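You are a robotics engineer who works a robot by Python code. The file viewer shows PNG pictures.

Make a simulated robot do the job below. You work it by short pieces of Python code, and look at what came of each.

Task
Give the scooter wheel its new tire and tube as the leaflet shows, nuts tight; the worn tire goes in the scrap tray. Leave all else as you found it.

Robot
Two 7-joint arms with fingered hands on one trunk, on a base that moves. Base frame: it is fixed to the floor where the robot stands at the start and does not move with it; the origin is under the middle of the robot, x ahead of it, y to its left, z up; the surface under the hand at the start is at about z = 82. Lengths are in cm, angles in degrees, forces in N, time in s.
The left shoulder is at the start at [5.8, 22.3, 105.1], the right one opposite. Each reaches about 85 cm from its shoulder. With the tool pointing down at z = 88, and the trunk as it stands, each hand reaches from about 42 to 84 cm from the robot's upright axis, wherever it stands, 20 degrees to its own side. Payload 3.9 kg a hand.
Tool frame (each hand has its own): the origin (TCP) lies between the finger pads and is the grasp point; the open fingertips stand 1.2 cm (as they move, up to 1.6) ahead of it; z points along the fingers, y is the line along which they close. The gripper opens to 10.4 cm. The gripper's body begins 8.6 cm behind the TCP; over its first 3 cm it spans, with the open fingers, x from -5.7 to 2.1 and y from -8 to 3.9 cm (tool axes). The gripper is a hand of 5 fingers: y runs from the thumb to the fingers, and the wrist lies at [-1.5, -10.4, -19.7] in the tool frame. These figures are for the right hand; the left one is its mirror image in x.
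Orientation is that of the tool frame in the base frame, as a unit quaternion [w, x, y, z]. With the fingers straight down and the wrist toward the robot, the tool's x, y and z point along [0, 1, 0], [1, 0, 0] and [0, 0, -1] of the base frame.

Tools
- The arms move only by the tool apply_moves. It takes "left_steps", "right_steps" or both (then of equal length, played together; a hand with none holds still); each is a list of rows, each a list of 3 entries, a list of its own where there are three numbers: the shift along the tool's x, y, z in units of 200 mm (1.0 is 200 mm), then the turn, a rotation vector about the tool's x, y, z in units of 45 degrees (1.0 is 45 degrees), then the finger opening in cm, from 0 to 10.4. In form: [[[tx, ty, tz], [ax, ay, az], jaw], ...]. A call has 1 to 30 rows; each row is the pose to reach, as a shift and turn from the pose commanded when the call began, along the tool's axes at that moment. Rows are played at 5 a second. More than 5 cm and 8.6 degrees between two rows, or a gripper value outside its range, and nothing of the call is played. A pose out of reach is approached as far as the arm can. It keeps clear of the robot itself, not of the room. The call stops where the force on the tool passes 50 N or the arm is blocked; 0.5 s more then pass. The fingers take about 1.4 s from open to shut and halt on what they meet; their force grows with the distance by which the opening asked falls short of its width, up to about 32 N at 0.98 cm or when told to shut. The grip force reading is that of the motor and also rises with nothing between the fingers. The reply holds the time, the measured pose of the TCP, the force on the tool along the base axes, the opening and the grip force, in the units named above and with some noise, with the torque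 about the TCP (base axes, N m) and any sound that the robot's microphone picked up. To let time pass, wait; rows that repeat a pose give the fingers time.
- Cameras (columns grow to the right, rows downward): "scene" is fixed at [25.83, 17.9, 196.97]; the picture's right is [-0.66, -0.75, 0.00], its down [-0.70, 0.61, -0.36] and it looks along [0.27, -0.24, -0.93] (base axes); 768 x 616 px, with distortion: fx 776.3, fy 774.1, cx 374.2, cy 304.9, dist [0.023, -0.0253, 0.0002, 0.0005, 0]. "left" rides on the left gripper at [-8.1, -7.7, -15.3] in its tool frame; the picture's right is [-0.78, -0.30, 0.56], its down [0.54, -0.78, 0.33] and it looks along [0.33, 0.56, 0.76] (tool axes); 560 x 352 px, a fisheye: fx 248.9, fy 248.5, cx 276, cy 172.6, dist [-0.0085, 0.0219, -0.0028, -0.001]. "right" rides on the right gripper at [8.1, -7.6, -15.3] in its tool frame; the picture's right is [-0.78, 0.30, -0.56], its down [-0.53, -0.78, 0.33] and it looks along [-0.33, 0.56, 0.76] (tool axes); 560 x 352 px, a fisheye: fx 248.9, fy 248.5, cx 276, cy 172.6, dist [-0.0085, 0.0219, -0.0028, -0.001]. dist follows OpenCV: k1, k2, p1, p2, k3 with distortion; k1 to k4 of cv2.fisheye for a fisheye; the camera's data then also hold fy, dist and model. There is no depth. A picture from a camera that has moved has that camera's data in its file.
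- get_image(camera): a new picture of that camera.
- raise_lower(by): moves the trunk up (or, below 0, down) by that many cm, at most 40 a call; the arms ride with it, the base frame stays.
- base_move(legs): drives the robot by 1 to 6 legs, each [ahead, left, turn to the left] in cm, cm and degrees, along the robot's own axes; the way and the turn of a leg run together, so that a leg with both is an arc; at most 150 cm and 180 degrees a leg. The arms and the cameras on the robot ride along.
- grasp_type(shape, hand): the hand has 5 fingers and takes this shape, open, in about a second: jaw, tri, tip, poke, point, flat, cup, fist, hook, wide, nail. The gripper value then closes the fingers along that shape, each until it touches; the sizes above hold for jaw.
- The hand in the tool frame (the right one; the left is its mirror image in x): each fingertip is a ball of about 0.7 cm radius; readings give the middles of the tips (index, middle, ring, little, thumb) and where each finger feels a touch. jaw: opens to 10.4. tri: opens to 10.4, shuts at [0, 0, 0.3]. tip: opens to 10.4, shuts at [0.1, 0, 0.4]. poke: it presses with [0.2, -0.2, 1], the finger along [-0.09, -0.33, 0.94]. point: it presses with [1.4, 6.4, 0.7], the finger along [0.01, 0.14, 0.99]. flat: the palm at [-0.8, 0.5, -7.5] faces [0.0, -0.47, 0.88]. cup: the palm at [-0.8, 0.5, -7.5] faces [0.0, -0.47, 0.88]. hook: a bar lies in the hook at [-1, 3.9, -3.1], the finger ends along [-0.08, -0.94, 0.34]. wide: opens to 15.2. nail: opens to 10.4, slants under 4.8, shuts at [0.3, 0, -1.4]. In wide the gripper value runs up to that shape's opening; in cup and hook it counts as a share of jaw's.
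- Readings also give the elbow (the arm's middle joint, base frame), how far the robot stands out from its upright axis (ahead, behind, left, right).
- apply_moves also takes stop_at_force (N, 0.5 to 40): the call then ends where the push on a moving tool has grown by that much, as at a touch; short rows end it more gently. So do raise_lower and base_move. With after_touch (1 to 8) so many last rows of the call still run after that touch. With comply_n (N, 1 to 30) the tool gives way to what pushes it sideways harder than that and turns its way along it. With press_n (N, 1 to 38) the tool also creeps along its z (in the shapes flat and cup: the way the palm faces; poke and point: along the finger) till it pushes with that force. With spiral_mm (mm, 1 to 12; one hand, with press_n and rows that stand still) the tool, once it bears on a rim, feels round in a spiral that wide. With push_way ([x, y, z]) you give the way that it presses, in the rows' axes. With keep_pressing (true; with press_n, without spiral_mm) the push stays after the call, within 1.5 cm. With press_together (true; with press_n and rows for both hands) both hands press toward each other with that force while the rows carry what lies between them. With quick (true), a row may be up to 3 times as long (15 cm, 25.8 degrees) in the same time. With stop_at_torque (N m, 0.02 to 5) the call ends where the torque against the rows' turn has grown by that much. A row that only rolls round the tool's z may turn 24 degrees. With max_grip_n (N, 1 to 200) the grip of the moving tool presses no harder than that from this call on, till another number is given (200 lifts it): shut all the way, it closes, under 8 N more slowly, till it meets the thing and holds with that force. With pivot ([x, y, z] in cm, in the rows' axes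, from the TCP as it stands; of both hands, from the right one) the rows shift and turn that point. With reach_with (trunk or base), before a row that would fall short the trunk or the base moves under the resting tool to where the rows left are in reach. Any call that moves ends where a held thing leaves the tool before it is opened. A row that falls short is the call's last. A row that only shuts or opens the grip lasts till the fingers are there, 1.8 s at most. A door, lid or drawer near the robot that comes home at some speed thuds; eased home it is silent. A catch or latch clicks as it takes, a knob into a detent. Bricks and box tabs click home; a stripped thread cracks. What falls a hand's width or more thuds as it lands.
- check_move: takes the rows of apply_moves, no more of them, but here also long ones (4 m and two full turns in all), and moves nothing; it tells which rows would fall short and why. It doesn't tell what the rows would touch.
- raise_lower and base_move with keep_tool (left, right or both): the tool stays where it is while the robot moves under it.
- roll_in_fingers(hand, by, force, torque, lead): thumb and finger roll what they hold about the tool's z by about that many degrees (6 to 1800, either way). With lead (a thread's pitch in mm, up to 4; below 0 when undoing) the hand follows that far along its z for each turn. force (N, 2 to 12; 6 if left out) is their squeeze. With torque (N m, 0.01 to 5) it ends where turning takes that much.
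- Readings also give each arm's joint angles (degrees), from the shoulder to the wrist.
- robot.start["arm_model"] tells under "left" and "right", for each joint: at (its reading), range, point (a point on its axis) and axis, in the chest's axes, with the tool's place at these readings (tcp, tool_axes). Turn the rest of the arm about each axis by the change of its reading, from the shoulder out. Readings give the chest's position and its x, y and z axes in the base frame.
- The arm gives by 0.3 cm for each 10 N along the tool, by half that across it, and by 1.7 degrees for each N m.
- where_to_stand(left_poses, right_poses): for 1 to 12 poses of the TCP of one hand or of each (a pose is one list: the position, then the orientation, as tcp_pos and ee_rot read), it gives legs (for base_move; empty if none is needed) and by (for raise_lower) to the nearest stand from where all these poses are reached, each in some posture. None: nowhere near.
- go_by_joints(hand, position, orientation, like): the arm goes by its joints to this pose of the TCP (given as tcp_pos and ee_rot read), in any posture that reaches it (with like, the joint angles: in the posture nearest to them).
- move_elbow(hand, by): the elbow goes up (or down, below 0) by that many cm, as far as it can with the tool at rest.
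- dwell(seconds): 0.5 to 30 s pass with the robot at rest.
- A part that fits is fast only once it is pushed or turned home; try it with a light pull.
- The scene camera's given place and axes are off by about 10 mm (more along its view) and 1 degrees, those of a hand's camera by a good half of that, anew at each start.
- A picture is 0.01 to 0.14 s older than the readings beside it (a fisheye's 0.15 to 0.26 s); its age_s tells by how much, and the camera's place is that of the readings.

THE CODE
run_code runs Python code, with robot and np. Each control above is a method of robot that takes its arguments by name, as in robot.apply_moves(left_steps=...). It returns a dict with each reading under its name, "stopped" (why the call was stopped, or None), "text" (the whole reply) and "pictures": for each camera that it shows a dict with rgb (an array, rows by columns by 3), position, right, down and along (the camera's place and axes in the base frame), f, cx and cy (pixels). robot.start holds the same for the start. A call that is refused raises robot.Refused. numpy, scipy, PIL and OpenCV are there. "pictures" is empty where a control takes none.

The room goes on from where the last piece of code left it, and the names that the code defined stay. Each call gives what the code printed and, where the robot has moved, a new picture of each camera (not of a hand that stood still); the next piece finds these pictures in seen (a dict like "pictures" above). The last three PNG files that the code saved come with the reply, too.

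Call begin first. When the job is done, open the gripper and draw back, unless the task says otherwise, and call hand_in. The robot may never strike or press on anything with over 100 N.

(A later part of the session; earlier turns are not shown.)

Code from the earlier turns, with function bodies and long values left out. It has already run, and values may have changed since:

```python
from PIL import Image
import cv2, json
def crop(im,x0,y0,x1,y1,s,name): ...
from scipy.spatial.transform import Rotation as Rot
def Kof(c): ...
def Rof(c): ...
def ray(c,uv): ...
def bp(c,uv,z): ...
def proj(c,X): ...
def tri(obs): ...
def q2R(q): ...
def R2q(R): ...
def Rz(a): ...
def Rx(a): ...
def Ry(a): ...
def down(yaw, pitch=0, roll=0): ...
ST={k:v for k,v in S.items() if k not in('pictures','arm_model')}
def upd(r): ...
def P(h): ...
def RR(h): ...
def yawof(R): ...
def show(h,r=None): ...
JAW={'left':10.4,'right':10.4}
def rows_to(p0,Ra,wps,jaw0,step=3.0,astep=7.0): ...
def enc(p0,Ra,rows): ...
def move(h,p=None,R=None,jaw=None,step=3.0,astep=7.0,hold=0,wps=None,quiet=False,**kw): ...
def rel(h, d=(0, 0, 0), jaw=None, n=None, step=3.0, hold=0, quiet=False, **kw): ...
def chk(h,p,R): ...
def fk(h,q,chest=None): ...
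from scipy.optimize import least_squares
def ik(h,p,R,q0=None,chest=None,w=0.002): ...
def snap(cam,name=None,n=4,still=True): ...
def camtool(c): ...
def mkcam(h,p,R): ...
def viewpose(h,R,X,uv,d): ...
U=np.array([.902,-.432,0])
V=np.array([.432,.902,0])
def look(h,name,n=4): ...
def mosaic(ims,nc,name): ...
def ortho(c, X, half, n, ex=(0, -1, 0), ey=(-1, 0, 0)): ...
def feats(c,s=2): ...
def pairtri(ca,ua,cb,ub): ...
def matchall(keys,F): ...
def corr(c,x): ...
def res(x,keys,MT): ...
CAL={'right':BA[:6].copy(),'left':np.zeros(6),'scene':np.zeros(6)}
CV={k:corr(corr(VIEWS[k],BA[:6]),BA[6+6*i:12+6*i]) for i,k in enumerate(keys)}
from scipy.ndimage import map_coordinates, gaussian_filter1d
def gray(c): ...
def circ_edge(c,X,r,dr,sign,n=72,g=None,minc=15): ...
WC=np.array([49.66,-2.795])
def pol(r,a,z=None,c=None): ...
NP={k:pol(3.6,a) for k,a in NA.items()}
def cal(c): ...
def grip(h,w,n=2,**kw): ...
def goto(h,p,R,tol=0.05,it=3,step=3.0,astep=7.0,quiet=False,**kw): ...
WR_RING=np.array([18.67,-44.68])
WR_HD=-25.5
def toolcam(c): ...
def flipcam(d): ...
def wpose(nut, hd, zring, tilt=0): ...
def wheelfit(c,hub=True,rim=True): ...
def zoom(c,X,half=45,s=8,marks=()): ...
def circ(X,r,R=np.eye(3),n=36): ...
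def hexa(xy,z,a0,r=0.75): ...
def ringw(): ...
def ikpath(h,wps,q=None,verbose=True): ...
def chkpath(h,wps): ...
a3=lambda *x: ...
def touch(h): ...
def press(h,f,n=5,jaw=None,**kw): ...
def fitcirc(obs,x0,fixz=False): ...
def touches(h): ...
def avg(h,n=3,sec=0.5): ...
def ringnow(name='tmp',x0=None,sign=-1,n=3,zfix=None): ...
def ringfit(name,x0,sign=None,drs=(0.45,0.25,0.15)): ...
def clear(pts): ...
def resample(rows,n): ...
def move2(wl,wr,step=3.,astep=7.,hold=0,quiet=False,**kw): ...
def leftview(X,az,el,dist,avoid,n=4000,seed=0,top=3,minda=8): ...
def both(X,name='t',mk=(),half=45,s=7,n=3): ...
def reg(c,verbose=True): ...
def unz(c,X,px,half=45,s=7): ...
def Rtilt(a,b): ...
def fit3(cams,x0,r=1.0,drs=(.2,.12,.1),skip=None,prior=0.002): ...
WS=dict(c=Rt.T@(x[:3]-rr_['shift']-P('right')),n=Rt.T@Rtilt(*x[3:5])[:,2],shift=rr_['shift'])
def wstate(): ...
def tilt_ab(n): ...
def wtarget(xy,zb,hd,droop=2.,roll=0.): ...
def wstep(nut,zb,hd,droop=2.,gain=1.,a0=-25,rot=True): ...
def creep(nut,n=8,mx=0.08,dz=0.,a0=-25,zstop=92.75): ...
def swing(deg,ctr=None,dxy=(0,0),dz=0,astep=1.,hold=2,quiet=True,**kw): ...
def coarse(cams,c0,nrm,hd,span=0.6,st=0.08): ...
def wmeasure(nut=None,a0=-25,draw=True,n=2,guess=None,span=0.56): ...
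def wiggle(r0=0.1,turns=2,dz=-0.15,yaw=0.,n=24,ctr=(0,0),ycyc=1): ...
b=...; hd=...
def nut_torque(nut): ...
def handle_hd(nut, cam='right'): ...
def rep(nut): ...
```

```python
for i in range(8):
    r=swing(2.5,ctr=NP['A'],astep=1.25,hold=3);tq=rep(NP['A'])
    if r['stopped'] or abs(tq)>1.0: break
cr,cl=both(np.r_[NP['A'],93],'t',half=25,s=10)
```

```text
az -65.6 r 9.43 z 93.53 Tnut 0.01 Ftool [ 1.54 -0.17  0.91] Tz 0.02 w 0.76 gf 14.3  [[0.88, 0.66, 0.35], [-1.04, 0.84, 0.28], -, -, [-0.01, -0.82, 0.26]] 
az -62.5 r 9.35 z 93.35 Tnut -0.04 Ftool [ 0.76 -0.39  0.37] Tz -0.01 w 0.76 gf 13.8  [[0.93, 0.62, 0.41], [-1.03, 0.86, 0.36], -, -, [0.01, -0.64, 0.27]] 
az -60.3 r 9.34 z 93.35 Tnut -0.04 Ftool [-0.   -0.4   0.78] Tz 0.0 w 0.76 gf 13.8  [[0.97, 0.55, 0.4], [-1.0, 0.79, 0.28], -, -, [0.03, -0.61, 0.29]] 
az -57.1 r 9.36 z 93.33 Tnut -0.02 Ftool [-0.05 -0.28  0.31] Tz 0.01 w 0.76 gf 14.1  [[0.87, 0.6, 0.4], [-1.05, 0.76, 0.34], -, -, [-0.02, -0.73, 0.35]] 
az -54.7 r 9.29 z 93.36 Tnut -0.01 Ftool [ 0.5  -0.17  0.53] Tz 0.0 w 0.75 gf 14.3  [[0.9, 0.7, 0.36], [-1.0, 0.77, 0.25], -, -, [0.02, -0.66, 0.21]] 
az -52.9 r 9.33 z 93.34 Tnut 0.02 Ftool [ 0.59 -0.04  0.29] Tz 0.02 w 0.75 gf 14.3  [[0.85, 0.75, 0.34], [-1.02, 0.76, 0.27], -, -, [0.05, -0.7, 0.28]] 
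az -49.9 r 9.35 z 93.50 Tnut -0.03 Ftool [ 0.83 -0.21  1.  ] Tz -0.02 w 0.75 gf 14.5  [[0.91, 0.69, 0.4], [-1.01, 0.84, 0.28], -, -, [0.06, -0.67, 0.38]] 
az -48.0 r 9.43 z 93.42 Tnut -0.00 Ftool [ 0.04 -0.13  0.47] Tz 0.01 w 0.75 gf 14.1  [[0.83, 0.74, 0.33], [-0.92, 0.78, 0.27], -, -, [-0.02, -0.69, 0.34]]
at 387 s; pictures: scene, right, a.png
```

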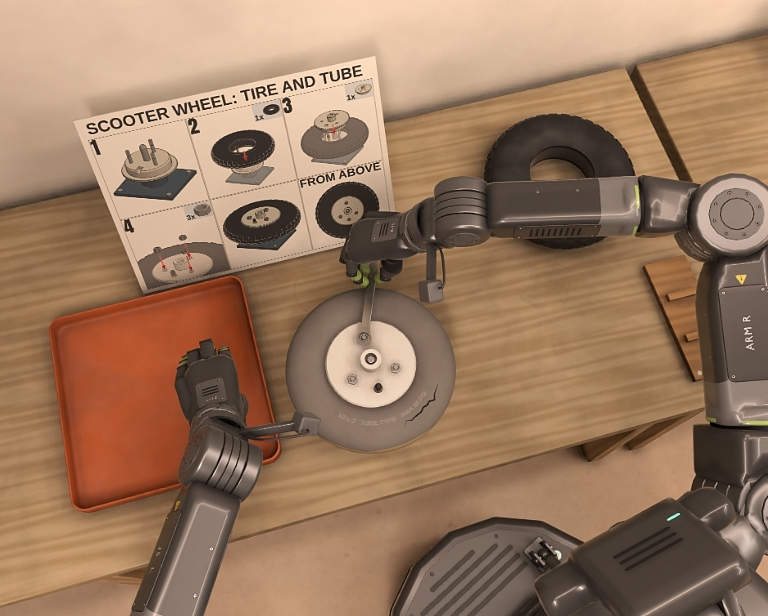

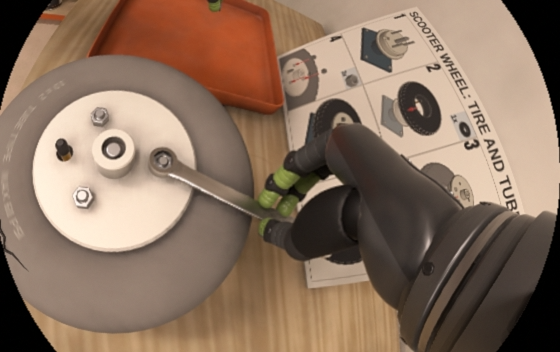

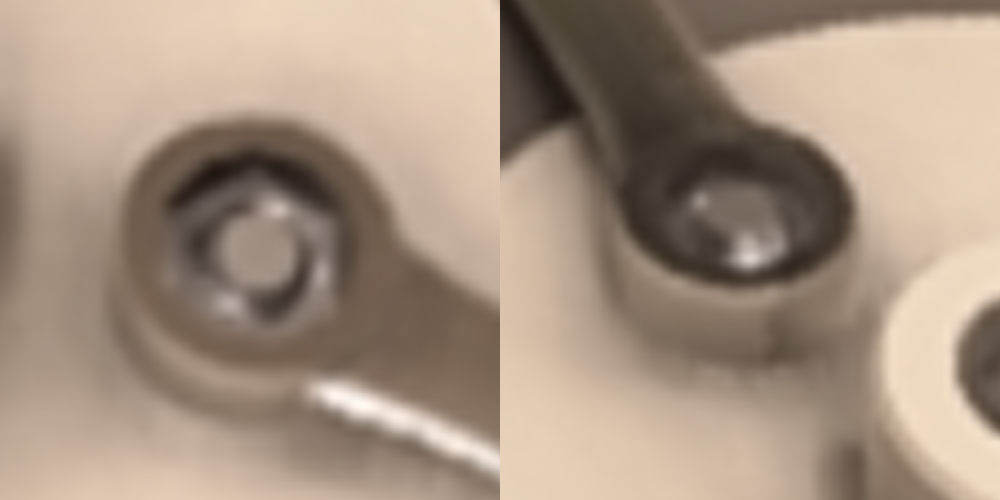

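```python
swing(-30,ctr=NP['A'],astep=2,hold=3,stop_at_force=5);rep(NP['A'])
for i in range(12):
    r=swing(-2.5,ctr=NP['A'],astep=1.25,hold=3);tq=rep(NP['A'])
    if r['stopped'] or abs(tq)>0.7: break
cr,cl=both(np.r_[NP['A'],93],'t',half=25,s=10)
```

```text
az -50.8 r 9.61 z 93.04 Tnut 0.06 Ftool [-0.23  0.55 -0.61] Tz 0.01 w 0.0 gf 9.6  stopped in row 4 (right hand): the held thing left the tool; the commanded pose is now the measured one
az -55.1 r 9.38 z 93.17 Tnut 0.05 Ftool [-0.02  0.19 -0.02] Tz 0.03 w 0.0 gf 13.8  
az -56.9 r 9.54 z 93.06 Tnut -0.00 Ftool [ 0.13  0.15 -0.89] Tz -0.02 w 0.0 gf 13.9  
az -59.6 r 9.58 z 93.01 Tnut 0.04 Ftool [-0.89  0.54 -1.04] Tz -0.01 w 0.0 gf 14.3  
az -61.8 r 9.57 z 92.98 Tnut 0.12 Ftool [-0.67  1.4  -0.91] Tz -0.01 w 0.0 gf 13.9  
az -64.2 r 9.59 z 93.15 Tnut 0.06 Ftool [-0.81  0.69 -1.01] Tz 0.0 w 0.0 gf 14.2  
az -66.7 r 9.56 z 93.06 Tnut 0.13 Ftool [-1.28  1.83 -1.34] Tz -0.04 w 0.0 gf 13.8  
az -69.5 r 9.47 z 93.10 Tnut 0.14 Ftool [-1.08  1.39 -2.07] Tz 0.02 w 0.0 gf 5.3  
az -71.4 r 9.49 z 93.13 Tnut 0.26 Ftool [-2.03  3.27 -2.53] Tz -0.04 w 0.0 gf 4.9  [[0.97, 0.42, 0.78], -, -, -, -] 
az -73.8 r 9.59 z 93.16 Tnut 0.32 Ftool [-1.91  4.29 -3.04] Tz -0.07 w 0.0 gf 4.8  [[1.03, 0.49, 0.83], -, -, -, -] 
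az -76.6 r 9.71 z 93.21 Tnut 0.33 Ftool [-1.94  4.2  -2.31] Tz -0.06 w 0.0 gf 5.0  [[0.97, 0.54, 0.93], -, -, -, -] 
az -78.8 r 9.64 z 93.27 Tnut 0.39 Ftool [-2.19  4.92 -4.33] Tz -0.06 w 0.0 gf 5.3  [[0.99, 0.59, 0.91], -, -, -, -] 
az -82.0 r 9.88 z 93.17 Tnut 0.32 Ftool [-2.59  4.31 -3.99] Tz -0.08 w 0.0 gf 5.0  [[1.01, 0.51, 0.89], -, -, -, -]
at 403 s; pictures: scene, right, left, a.png
```

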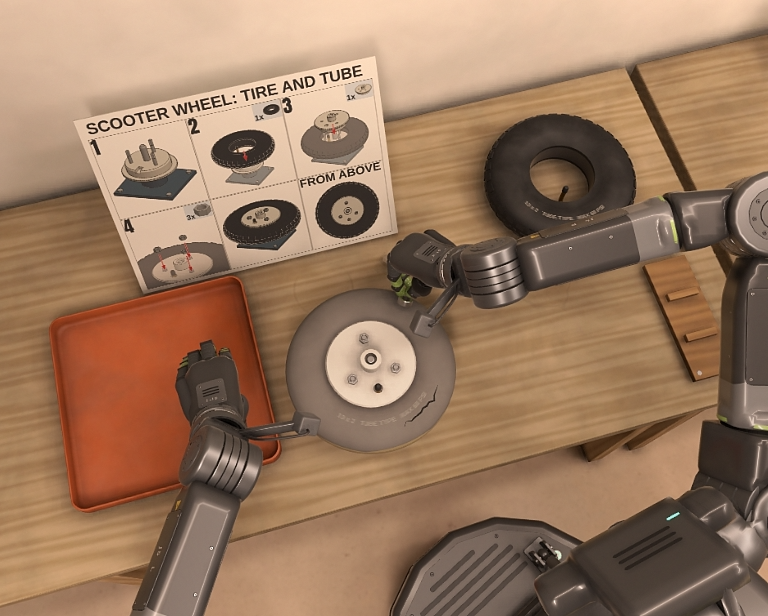

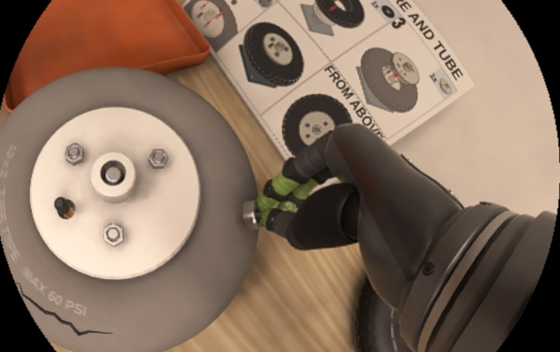

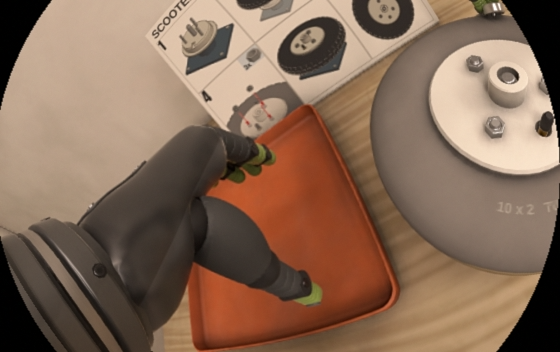

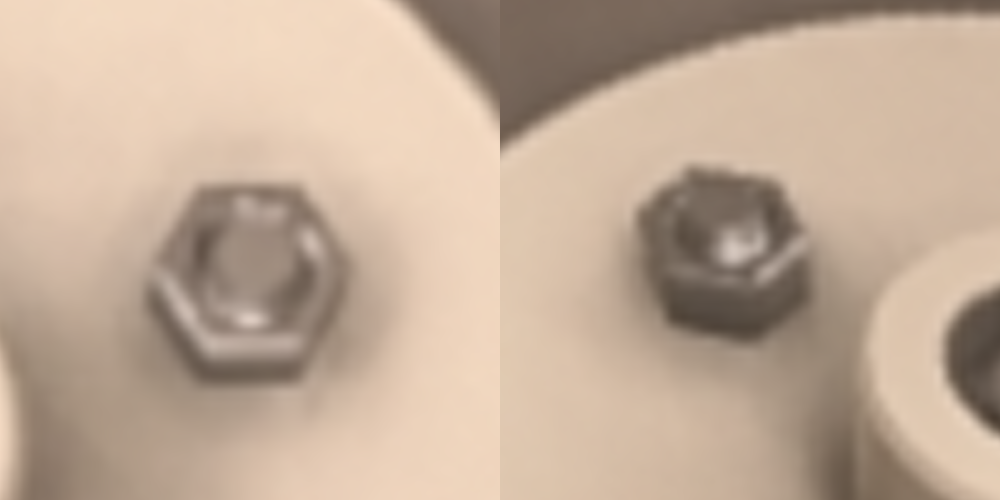

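```python
show('right');print(touch('right'))
cr=cal(snap('right'));cl=cal(snap('left'));s=snap('scene')
X=P('right')+[0,0,-1.5]
a=zoom(cr,X,50,6);b=zoom(cl,X+[0,1,0],50,6);c=cv2.resize(s['rgb'][240:340,360:460],None,fx=6,fy=6,interpolation=cv2.INTER_CUBIC)
mosaic([a,c],2,'a.png')
```

```text
right p [ 54.31 -14.09  93.17] yaw 4.1 z [ 0.    0.05 -1.  ] F [ 4.4 -2.4  4. ] T [ 0.06 -0.02 -0.08] w 0.0 gf 5.0 stop: None
right_touch: [[1.01, 0.51, 0.89], -, -, -, -]
at 403 s; pictures: a.png
```

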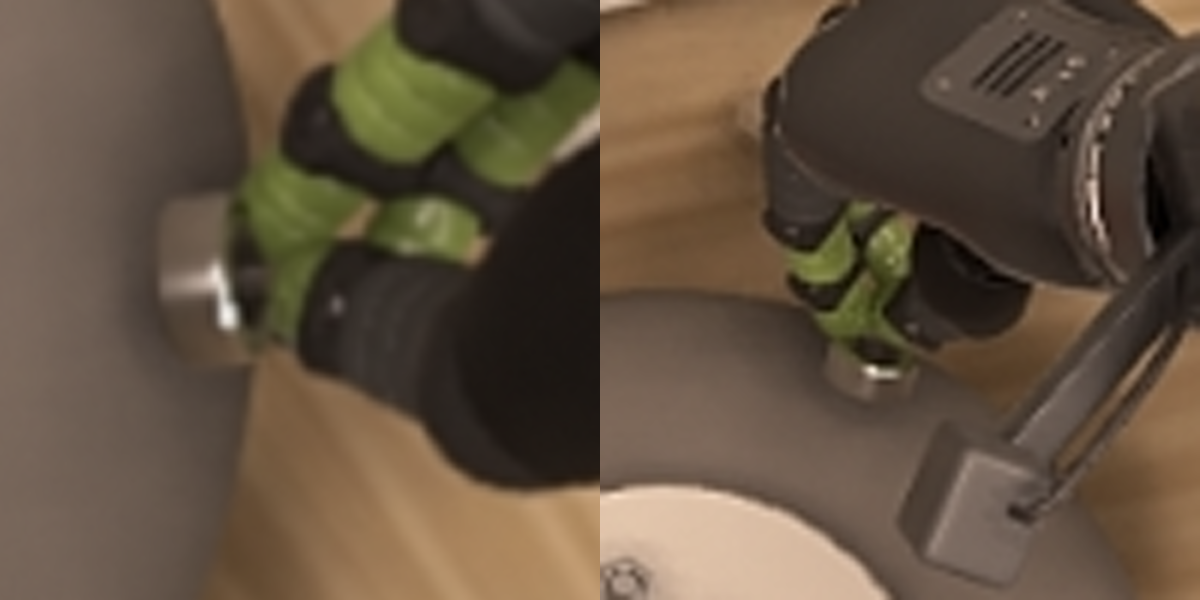

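```python
rel('right',[0.3,-0.15,0.6],step=.15,hold=2);print(touch('right'))
r=rel('right',[0,0,3.5],step=.7,hold=2);print(r['text'][-300:])
move('right',a3(60,-19,101),down(15));c=CV['k0']=cal(look('right','k0'))
Image.fromarray(zoom(c,a3(57,-15,87),90,4)).save('a.png')
```

```text
right p [ 54.55 -13.76  93.62] yaw 4.3 z [-0.    0.04 -1.  ] F [ 0.1 -0.8  0. ] T [0.   0.02 0.01] w 0.0 gf 13.9 stop: None
no touch
right p [ 54.62 -13.9   97.05] yaw 4.3 z [-0.    0.04 -1.  ] F [-0.9  0.8 -0.3] T [0.01 0.   0.01] w 0.0 gf 13.8 stop: None
 joints allow a turn about the tool's z of: [30.0, -100.0]
trunk travel left (down, up): [-17.9, 21.2]
robot x, y, heading: [0.11, -0.12, 0.1]
stands out: [65.8, 42.1, 52.0, 49.4]
chest position: [1.77, -0.0, 106.34]
chest axes: [[0.9872, 0.0, -0.1594], [0.0, 1.0, -0.0001], [0.1594, 0.0001, 0.9872]]
right p [ 60.06 -19.04 101.07] yaw 14.9 z [-0.  0. -1.] F [0.2 0.4 0.9] T [ 0.   -0.01 -0.02] w 0.0 gf 13.8 stop: None
at 408 s; pictures: scene, right, a.png
```

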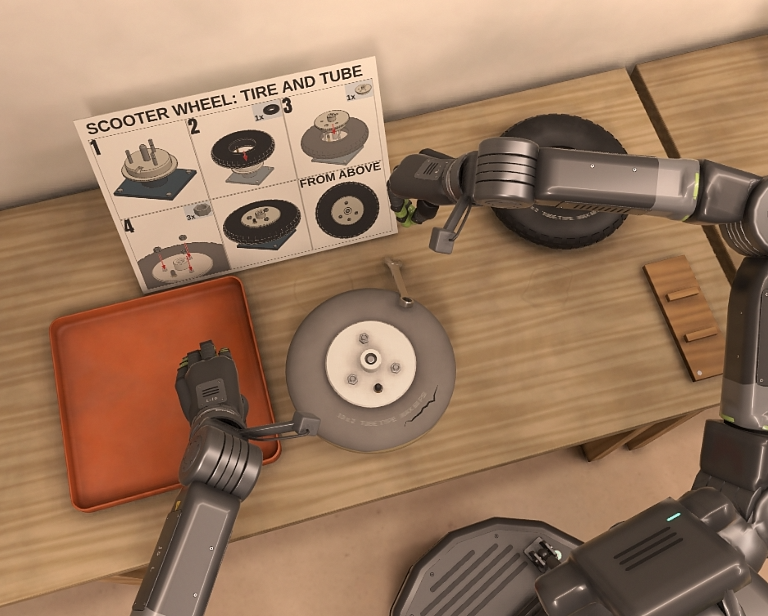

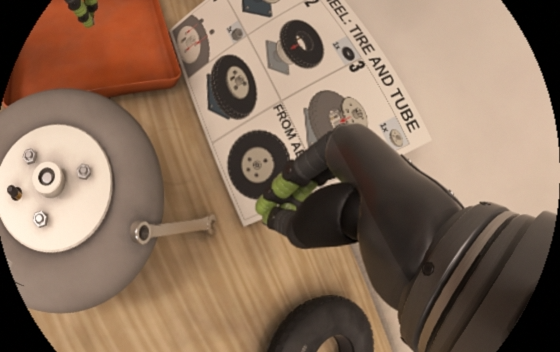

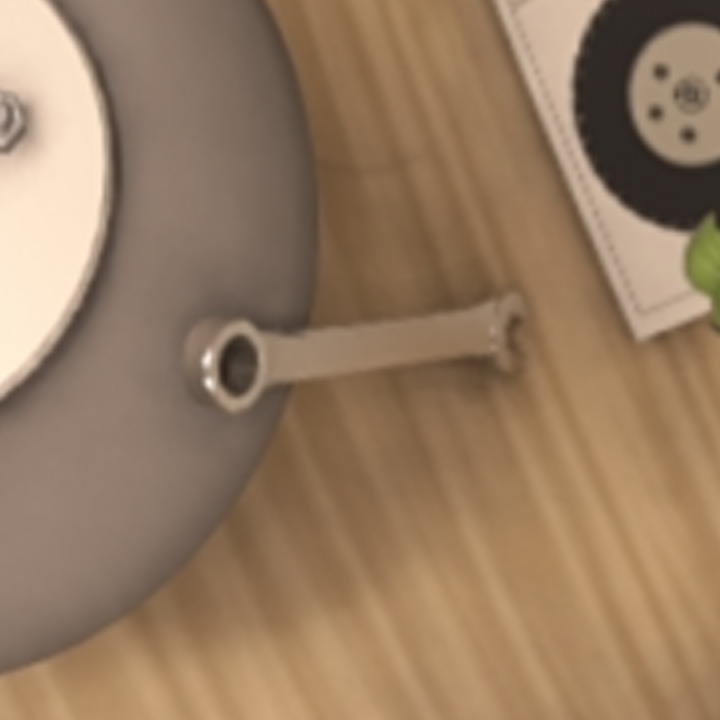

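```python
grip('right',3.0,1,max_grip_n=200)
move('right',a3(45,-32,106),down(30));print(ST['right_joint angles'])
q,e=ik('right',a3(45,-32,106),down(30),np.array([92,70,-40,100,100,-100,0.]));print(q,e)
r=upd(robot.go_by_joints(hand='right',position=[45,-32,106.],orientation=R2q(down(30)),like=[float(x) for x in q]));print(ST['right_joint angles'],r['stopped'])
move('right',a3(56,-24,99),down(50));CV['k1']=cal(look('right','k1'))
move('right',a3(61,-14,98),down(60));CV['k2']=cal(look('right','k2'));print(ST['right_joint angles'])
KX=a3(58,-16,87)
mosaic([zoom(CV[k],KX,75,3) for k in('k0','k1','k2')],3,'a.png')
```

```text
right p [ 44.92 -31.98 105.91] yaw 29.9 z [-0. -0. -1.] F [ 0.2 -0.6 -0.8] T [ 0.01  0.02 -0.01] w 3.05 gf 0.0 stop: None
[-29.4, 106.5, 68.9, 108.0, 108.5, -75.8, 6.0]
[ 92.11  68.4  -40.2  107.33  94.87 -95.32   9.33] 0.0002447352944377761
[-67.5, 108.3, 120.3, 106.6, 100.9, -91.7, 9.6] None
right p [ 56.02 -23.84  99.45] yaw 49.9 z [ 0.01  0.   -1.  ] F [-0.6  0.6 -0.8] T [-0.01  0.02  0.01] w 3.05 gf 0.0 stop: None
right p [ 61.15 -14.02  98.02] yaw 60.2 z [-0.    0.01 -1.  ] F [-0.5 -0.2  0.8] T [ 0.02 -0.04  0.  ] w 3.05 gf 0.1 stop: None
[-57.1, 143.5, 76.8, 74.2, 123.4, -61.5, -27.2]
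at 420 s; pictures: scene, right, a.png
```

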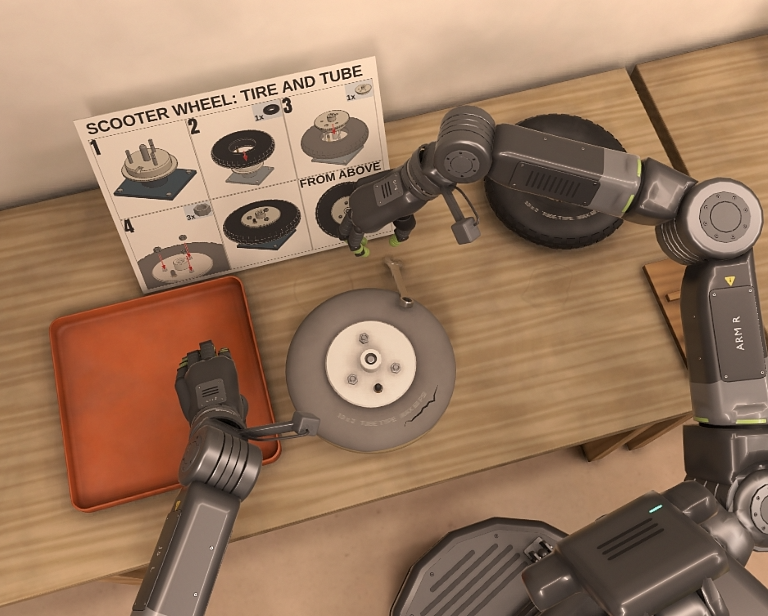

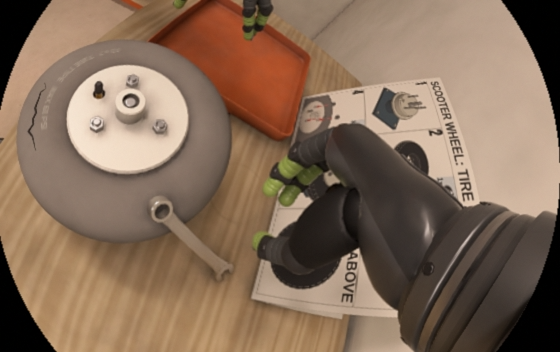

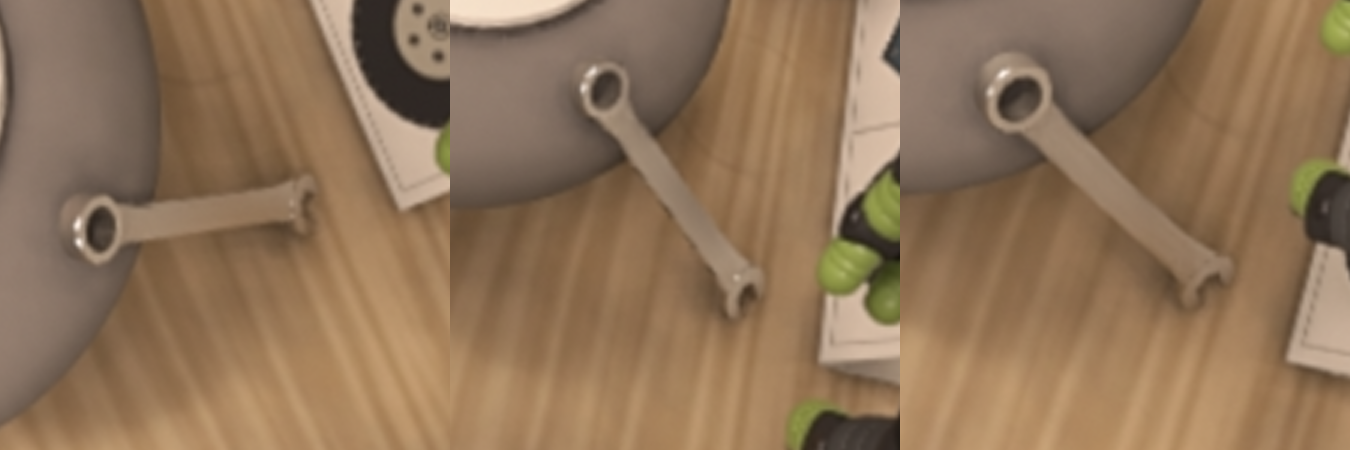

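```python
move('right',wps=[(a3(52,-24,99),down(45)),(a3(42,-32,97),down(40))]);print(ST['right_joint angles'])
q,e=ik('right',a3(42,-32,97),down(40),np.array([70,88,-50,115,100,-75,-5.]));print(q,e)
r=upd(robot.go_by_joints(hand='right',position=[42,-32,97.],orientation=R2q(down(40)),like=[float(x) for x in q]));print(ST['right_joint angles'],r['stopped'])
K=[CV[k] for k in('k0','k1','k2')]
def T3(pxs): return tri([(c,unz(c,KX,(p[0]-450*i,p[1]),75,3)) for i,(c,p) in enumerate(zip(K,pxs))])
kr,e=T3([(99,230),(604,88),(1018,98)]);print(kr,e)
t1,e=T3([(311,183),(757,292),(1229,275)]);print(t1,e)
t2,e=T3([(304,232),(735,315),(1193,305)]);print(t2,e)
nk,e=T3([(289,203),(735,276),(1195,268)]);print(nk,e)
d=nk-kr;print(np.linalg.norm(d),np.degrees(np.arctan2(d[1],d[0])),np.degrees(np.arcsin(d[2]/np.linalg.norm(d))))
```

```text
right p [ 42.05 -32.18  96.92] yaw 39.9 z [-0. -0. -1.] F [-0.6 -0.5  0.8] T [0.02 0.02 0.01] w 3.05 gf 0.0 stop: None
[-33.6, 95.9, 66.9, 117.9, 107.9, -71.1, -4.8]
[ 80.3   82.01 -42.22 117.65 102.95 -78.8   -2.7 ] 0.0002463423342041352
[-17.8, 96.5, 55.4, 117.6, 110.8, -72.4, -4.8] None
[ 53.3  -12.65  93.32] [0.06, 0.06, 0.01]
[ 64.29 -18.28  81.38] [0.08, 0.01, 0.07]
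[ 61.8  -19.43  82.71] [0.25, 0.17, 0.09]
[ 61.77 -17.78  83.89] [0.09, 0.1, 0.02]
13.67070940614894 -31.19753666326881 -43.60024738215174
at 427 s; pictures: scene, right
```

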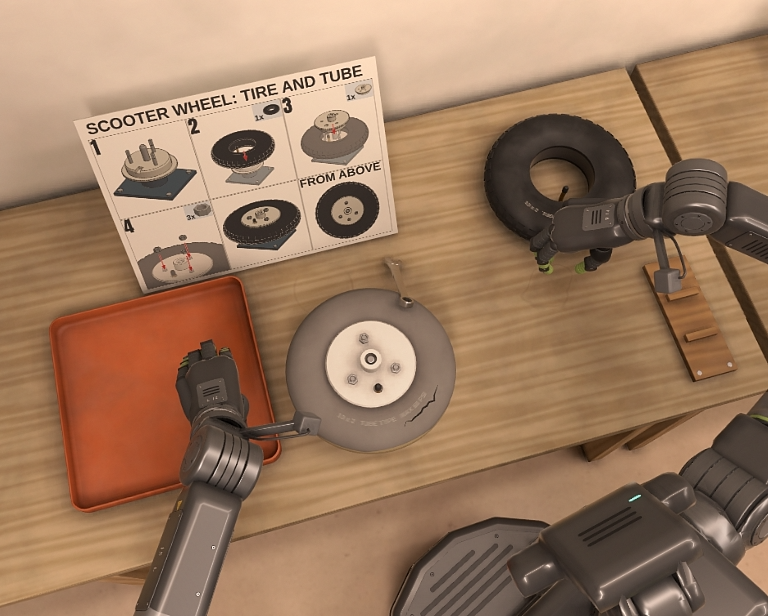

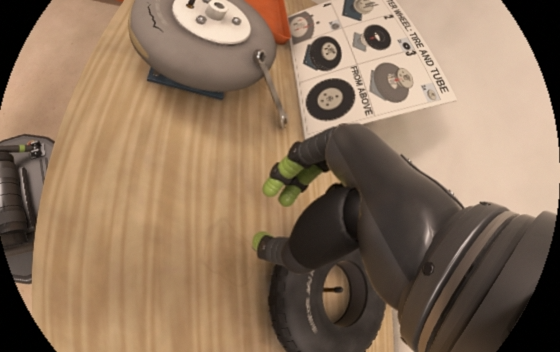

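```python
for i in range(2):
    r=upd(robot.move_elbow(hand='right',by=-7));print(ST['right_elbow'],ST['right_joint angles'],r['stopped'])
upd(robot.grasp_type(shape='tip',hand='right'));grip('right',3.6)
move('right',a3(54,-14,97),down(59));print(ST['right_elbow'],ST['right_joint angles'])
CV['k3']=cal(look('right','k3'))
KR=[reg(CV[k]) for k in('k0','k1','k2','k3')]
n0=a3(.595,-.358,.72);ab=Rot.align_vectors([n0],[[0,0,1]])[0].as_rotvec(degrees=True)[:2]
x,e=fit3(KR,np.r_[kr,ab],drs=(.25,.15,.1),skip=-31,prior=.001);Rn=Rtilt(*x[3:5]);print(x,e,Rn[:,2]);KRC=x[:3]-.48*Rn[:,2];print(KRC)
mosaic([zoom(c,x[:3],25,6,[(circ(x[:3],1,Rn),(0,255,0)),(circ(x[:3]-.97*Rn[:,2],1,Rn),(0,0,255))]) for c in KR],4,'a.png')
```

```text
[10.59, -54.47, 106.08] [-17.8, 96.5, 55.4, 117.6, 110.8, -72.4, -4.8] None
[10.59, -54.47, 106.08] [-17.8, 96.5, 55.4, 117.6, 110.8, -72.4, -4.8] None
right p [ 53.99 -13.74  96.92] yaw 59.1 z [-0.01 -0.   -1.  ] F [-1.1 -0.2  0.1] T [0.   0.01 0.01] w 3.66 gf 0.1 stop: None
[27.32, -43.61, 117.12] [-39.4, 136.6, 62.2, 95.6, 127.4, -52.9, -17.7]
reg right [-0.04 -0.   -0.03] res 0.018
reg right [-0.12  0.25 -0.13] res 0.023
reg right [-0.09  0.06 -0.09] res 0.016
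reg right [-0.14  0.22 -0.07] res 0.014
[ 53.48 -12.71  92.93  19.51  29.94] 0.025972501191875774 [ 0.49 -0.32  0.81]
[ 53.25 -12.56  92.54]
at 435 s; pictures: scene, right, a.png
```

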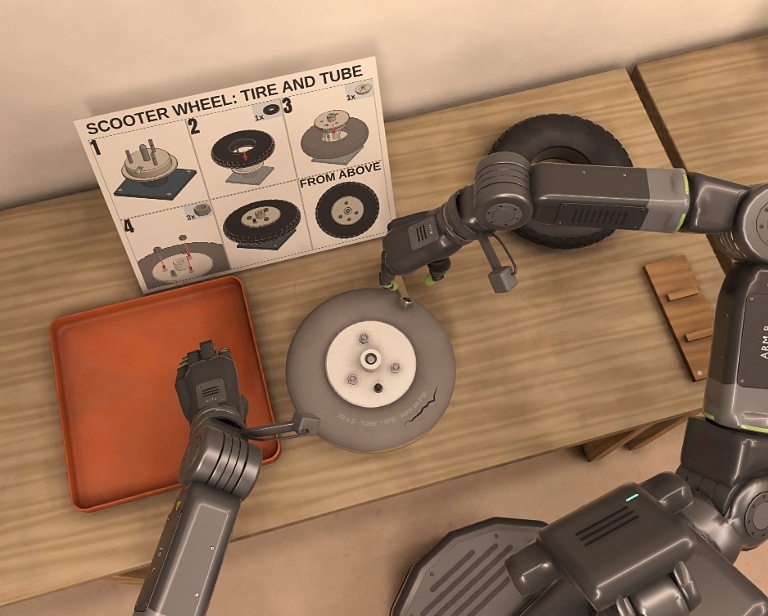

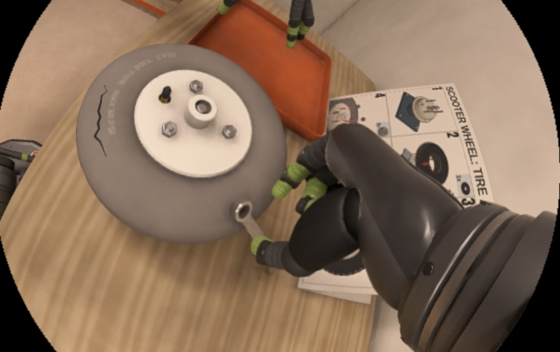

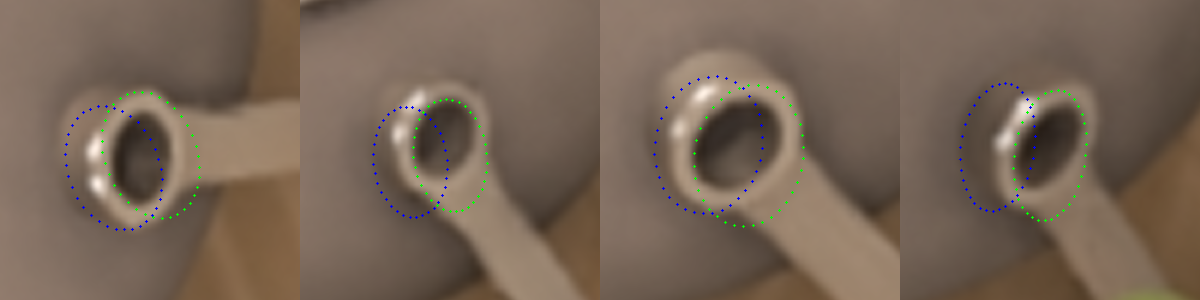

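```python
X_=x[:3].copy()
kr,e=tri([(c,unz(c,X_,(p[0]-300*i,p[1]),25,6)) for i,(c,p) in enumerate(zip(KR,[(139,160),(445,133),(737,146),(1048,148)]))]);print(kr,e)
x,e=fit3(KR,np.r_[kr,ab],r=0.72,drs=(.18,.12,.1),prior=.001);Rn=Rtilt(*x[3:5]);print(x,e,Rn[:,2]);KRC=x[:3]-.48*Rn[:,2];print(KRC)
mosaic([zoom(c,X_,25,6,[(circ(x[:3],1,Rn),(0,255,0)),(circ(x[:3]-.97*Rn[:,2],1,Rn),(0,0,255))]) for c in KR],4,'a.png')
```

```text
[ 53.18 -12.67  93.55] [0.02, 0.06, 0.04, 0.06]
[ 53.24 -12.65  93.35  41.1   23.83] 0.01704818176615308 [ 0.37 -0.64  0.68]
[ 53.06 -12.34  93.03]
at 435 s; pictures: a.png
```

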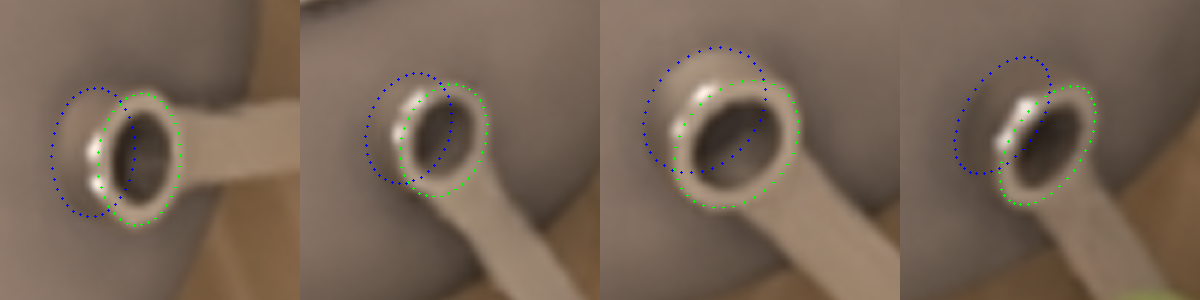

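```python
R=down(44,15);print(R[:,1]);tipc=a3(0,-0.06,0.33)
pk=KRC-R@tipc
goto('right',pk-R[:,2]*2.5-a3(-.12,.2,-.07),R,tol=.15)
c=reg(cal(look('right','k4')));pk=pk-c['shift']
r=move('right',pk,R,step=.3,hold=3,stop_at_force=2.5);print(touch('right'),pk)
c=reg(cal(snap('right','k5')))
Image.fromarray(zoom(c,KRC,40,8,[(circ(x[:3],1,Rn),(0,255,0))])).save('a.png')
```

```text
[0.69 0.67 0.26]
right p [ 52.77 -12.98  95.8 ] yaw 43.9 z [ 0.19  0.18 -0.97] F [ 1.1 -0.3 -0.4] T [0.01 0.02 0.04] w 3.66 gf 0.0 stop: None
reg right [ 0.01  0.06 -0.17] res 0.020
right p [ 52.93 -12.64  93.62] yaw 44.3 z [ 0.18  0.18 -0.97] F [0.9 0.3 0.7] T [-0.02 -0.04  0.04] w 3.66 gf 0.0 stop: None
no touch [ 53.03 -12.43  93.54]
reg right [-0.    0.2  -0.18] res 0.018
at 441 s; pictures: scene, right, a.png
```

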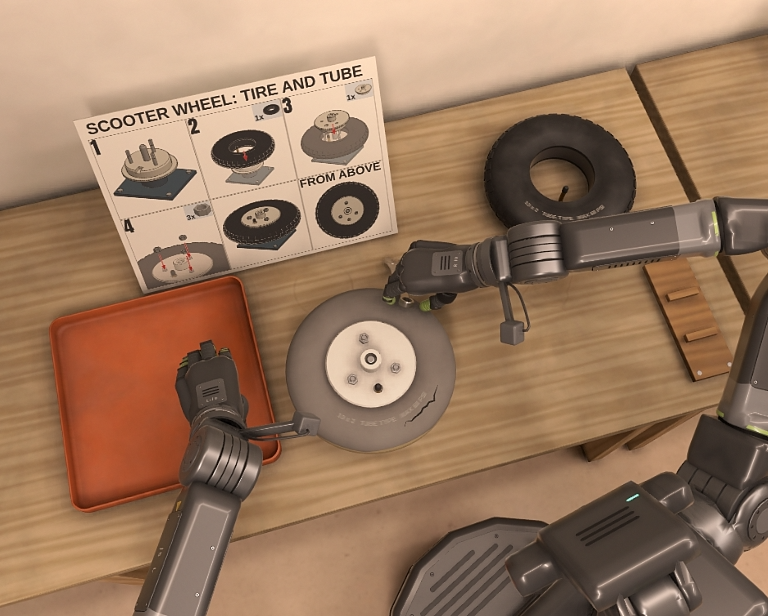

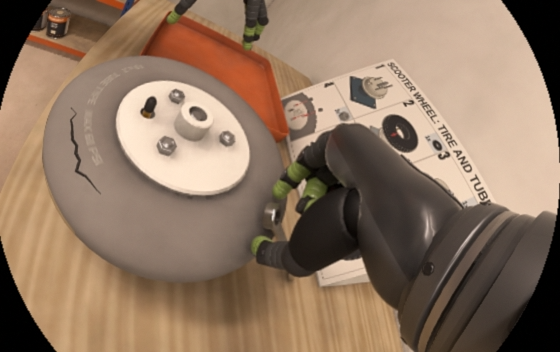

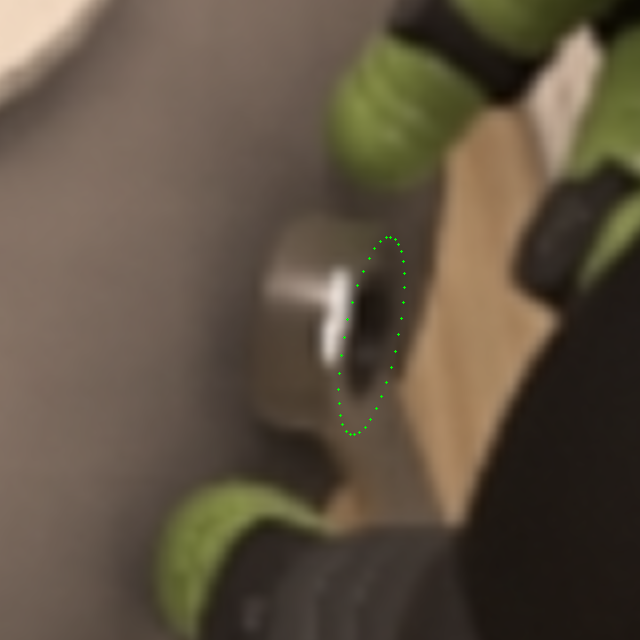

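```python
grip('right',0,5,max_grip_n=6);show('right');print(touch('right'))
p0=P('right')
r=move('right',wps=[(p0+[0.8,-.7,1.0],down(44,15)),(p0+[3.2,-3.2,3.8],down(48,8)),(p0+[5.5,-6.5,5.6],down(52,0)),(a3(56,-23,100.3),down(55))],step=.8,astep=3,hold=3);print(touch('right'))
```

```text
right p [ 52.88 -12.63  93.63] yaw 44.3 z [ 0.18  0.18 -0.97] F [ 0.4 -1.2  1.1] T [-0.06  0.02  0.05] w 1.17 gf 2.7 stop: None
right_touch: [[0.09, 0.43, 0.34], -, -, -, [-0.05, -1.89, 0.69]]
right p [ 55.95 -22.72 100.27] yaw 54.8 z [-0.    0.01 -1.  ] F [ 0.3 -0.3 -0.6] T [0.02 0.   0.01] w 1.06 gf 5.9 stop: None
right_touch: [[0.14, 0.31, 0.36], -, -, -, [-0.02, -1.4, 0.27]]
at 449 s; pictures: scene, right
```

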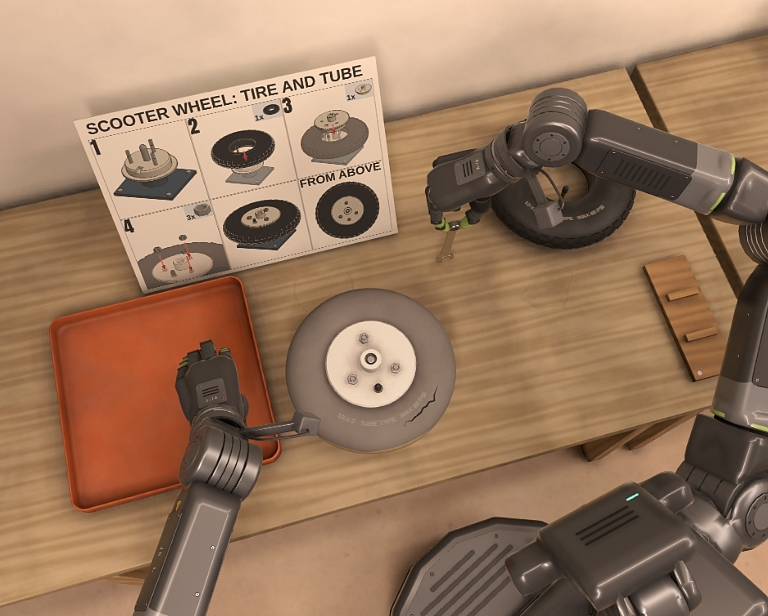

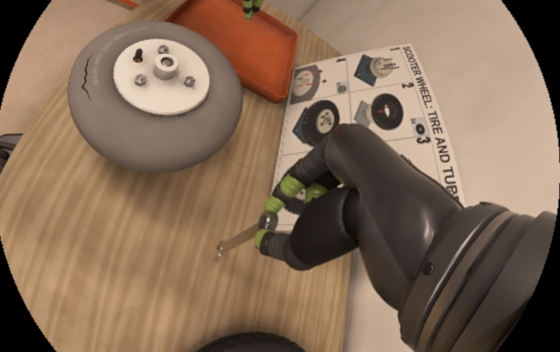

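```python
tipW=pol(16.0,WR_HD,83.3,WR_RING)
def arcpt(al): return tipW+16.0*(-U*np.cos(np.radians(al))+a3(0,0,1)*np.sin(np.radians(al)))+[0,0,.33]
print(arcpt(90),arcpt(45),arcpt(5),ST['right_joint angles'])
for rol in(0,25,-25):
    wps=[(a3(45,-27,100.3),down(20)),(a3(42,-30,100.3),down(-30,0,rol/2)),(a3(37,-40,101),down(-75,0,rol)),(arcpt(90)+[0,0,1.5],down(-115.5,0,rol)),(arcpt(60),down(-115.5,0,rol)),(arcpt(30),down(-115.5,0,rol/2)),(arcpt(5),down(-115.5))]
    n,t=chkpath('right',wps);print(rol,n,t[:t.find('\n')])
```

```text
[ 33.11 -51.57  99.63] [ 22.91 -46.68  94.94] [ 18.73 -44.68  85.02] [-37.3, 129.8, 62.2, 86.5, 130.2, -62.7, -26.2]
0 18 right hand would fall short: row 18 (row 18: joint 4 at its end (1 is at the shoulder); short by 7.0 cm and 0.0 degrees; the last pose is in reach with the trunk moved by 10.0 cm; with reach_with the robot looks for a place from which the rows are in reach)
25 18 right hand would fall short: row 15, 16, 17, 18 (row 15: joint 4 at its end (1 is at the shoulder); short by 0.6 cm and 0.0 degrees; the last pose is in reach with the trunk moved by 10.0 cm; with reach_with the robot looks for a place from which the rows are in reach)
-25 18 right hand would fall short: row 18 (row 18: joint 4 at its end (1 is at the shoulder); short by 3.5 cm and 8.0 degrees; the last pose is in reach with the trunk moved by 10.0 cm; with reach_with the robot looks for a place from which the rows are in reach)
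at 449 s; pictures: scene
```

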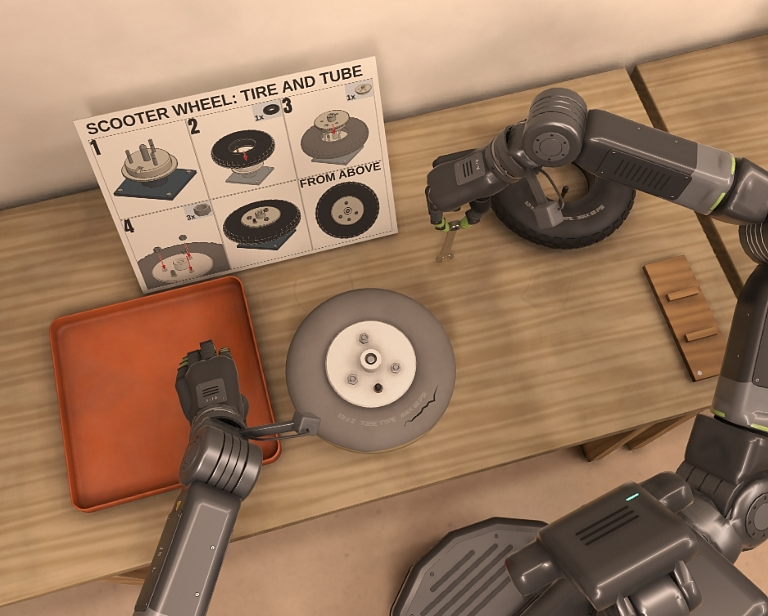

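```python
for rol,rend in((0,-30),(-15,-40),(0,-45)):
    wps=[(a3(45,-27,100.3),down(20)),(a3(42,-30,100.3),down(-30,0,rol/2)),(a3(37,-40,101),down(-75,0,rol)),(arcpt(90)+[0,0,1.5],down(-115.5,0,rol)),(arcpt(60),down(-115.5,0,rol+(rend-rol)*.3)),(arcpt(30),down(-115.5,0,rol+(rend-rol)*.8)),(arcpt(5),down(-115.5,0,rend))]
    n,t=chkpath('right',wps);print(rol,rend,n,t[:t.find('\n')])
    if t.startswith('every'): break
if t.startswith('every'):
    r=move('right',wps=wps[:4],step=1.6,astep=6,hold=4);print(touch('right'),ST['right_joint angles'],avg('right',2))
    c=cal(snap('right'));Image.fromarray(zoom(c,P('right')+[0,0,-8],80,4)).save('a.png')
```

```text
0 -30 18 every row is in reach
right p [ 33.15 -51.75 101.16] yaw -115.4 z [ 0.   -0.01 -1.  ] F [-0.6 -0.3 -1.3] T [-0.01 -0.02  0.  ] w 1.05 gf 5.7 stop: None
right_touch: [[0.02, 0.39, 0.38], -, -, -, [0.02, -1.43, 0.26]] [18.3, 132.9, -3.1, 109.4, 102.3, -103.6, 126.5] {'F': array([-0.06,  0.07, -0.62]), 'T': array([0.  , 0.02, 0.01]), 'touch': [array([0.08, 0.4 , 0.42]), None, None, None, array([ 0.01, -1.52,  0.29])], 'tips': array([[ 0.18,  0.82,  0.38],
       [-0.74, -0.14, -5.96],
       [-2.59, -0.38, -6.46],
       [-3.65, -0.48, -7.14],
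       [-0.02, -2.02,  0.28]])}
at 458 s; pictures: scene, right, a.png
```

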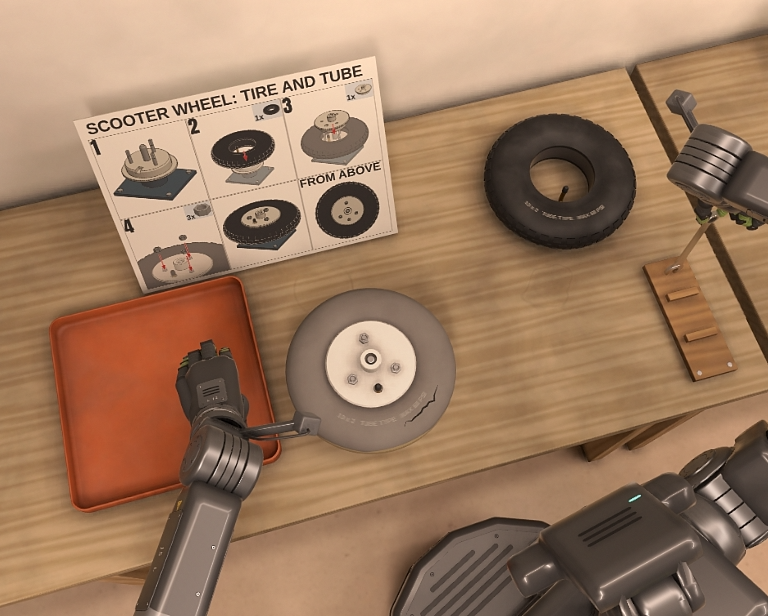

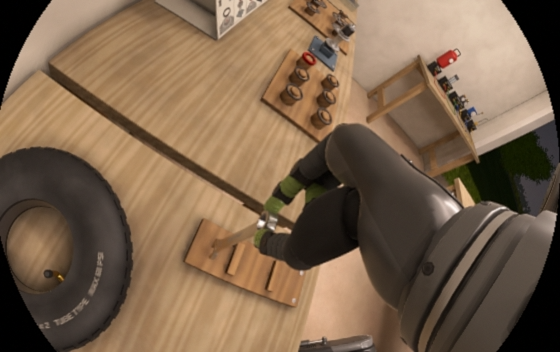

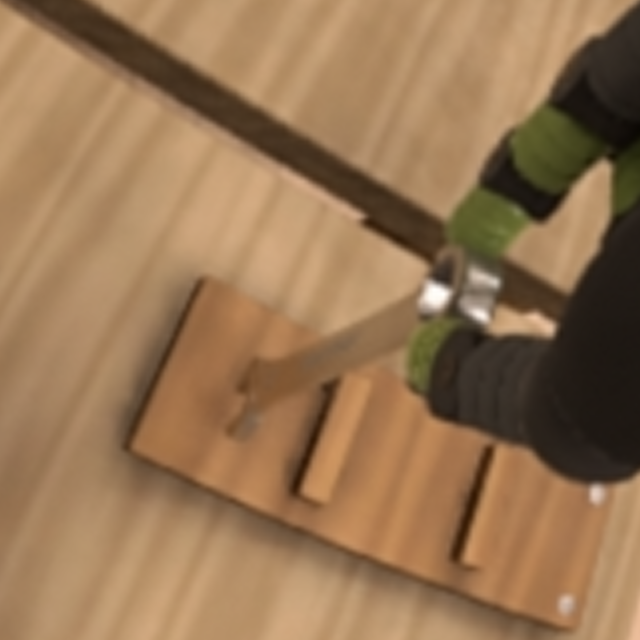

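```python
s=snap('scene');Xz=P('right')+[0,0,-8]
# refine the scene camera from known points
kn=[(np.r_[WC,94.08],(371,358.5)),(np.r_[NP['A'],93.3],(363.8,337.7)),(np.r_[NP['C'],93.3],(395.6,366.8)),(np.r_[NP['B'],93.3],(352.4,378.7)),(np.r_[WR_RING,85],(714.5,356.6)),(pol(14.8,WR_HD,84.85,WR_RING),(674.6,270.6)),(np.r_[40.93,-34.54,82.9],(560,298)),(np.r_[29.06,-25.48,82.7],(572.5,391))]
def f(x): 
    d=corr(s,x);return np.r_[np.concatenate([proj(d,X)-uv for X,uv in kn])/.7,x[:3]/1.,x[3:]/1.]
o=least_squares(f,np.zeros(6));CAL['scene']=o.x;print(o.x,o.fun)
sc=cal(s);ut=unz(c,Xz,(244,405),80,4)
X,e=tri([(c,ut),(sc,(674.5,269))]);print(X,e,(X[:2]-WR_RING)@U[:2],(X[:2]-WR_RING)@V[:2])
pin=P('right')+RR('right')@a3(.1,-.55,.35);print(pin,(pin[:2]-WR_RING)@U[:2],(pin[:2]-WR_RING)@V[:2],np.linalg.norm(pin-X))
Image.fromarray(cv2.resize(s['rgb'][200:320,630:750],None,fx=5,fy=5,interpolation=cv2.INTER_CUBIC)).save('a.png')
```

```text
[-0.25  1.07 -0.2   0.68  0.28 -0.97] [-0.29  1.09  0.26 -0.32  0.33  0.61  0.09 -0.1   0.28  0.62  1.49  0.65 -1.79 -0.07 -0.44 -2.48 -0.25  1.07 -0.2   0.68  0.28 -0.97]
[ 32.53 -50.32  85.87] [0.29, 0.29] 14.9359062021738 0.8979403725626366
[ 33.48 -51.3  100.8 ] 16.21534835165605 0.42750590236758657 14.98750944845446
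at 458 s; pictures: a.png
```

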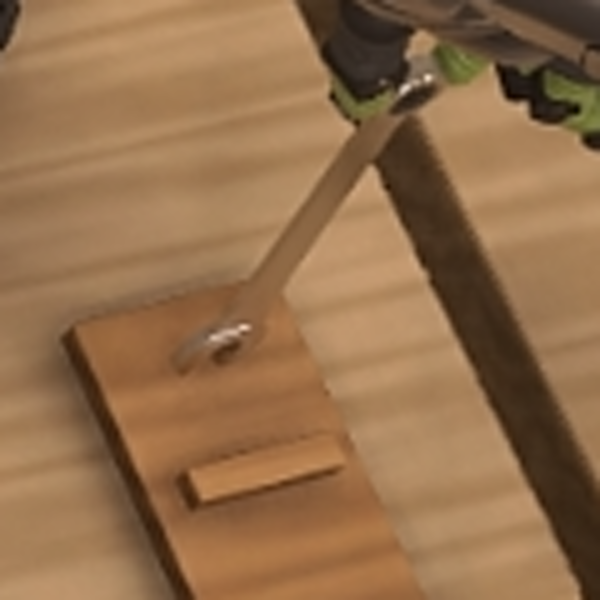

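```python
pc_=a3(.1,-.55,.35)
def rk(u,v,z): return np.r_[WR_RING,0]+U*u+V*v+a3(0,0,z)
def tcp_for(pin,R): return pin-R@pc_
R1=down(-115.5,0,13)
r=move('right',tcp_for(rk(14.2,-.3,100.3),R1),R1,step=.5,astep=2,hold=3)
r=rel('right',[0,0,-1.6],step=.1,stop_at_force=1.6)
pin=P('right')+RR('right')@pc_;print(pin,avg('right',2)['F'])
c=cal(snap('right'));s=snap('scene')
mosaic([zoom(c,P('right')+[0,0,-8],75,4),cv2.resize(s['rgb'][200:320,630:750],None,fx=5,fy=5,interpolation=cv2.INTER_CUBIC)],2,'a.png')
```

```text
right p [ 31.14 -51.51 100.68] yaw -115.2 z [ 0.2  -0.09 -0.97] F [-1.2  0.6 -0.4] T [0.02 0.04 0.02] w 1.1 gf 5.7 stop: None
right p [ 31.23 -51.49 100.42] yaw -115.2 z [ 0.2  -0.09 -0.97] F [ 0.8  0.8 -0.4] T [-0.02  0.    0.02] w 0.98 gf 6.3 stop: stopped in row 7 (right hand): the force on the tool changed by as much as was asked; the commanded pose now lies on the row's line, as far along as the tool got
[ 31.62 -51.07 100.1 ] [ 0.14 -0.17 -0.36]
at 463 s; pictures: scene, right, a.png
```

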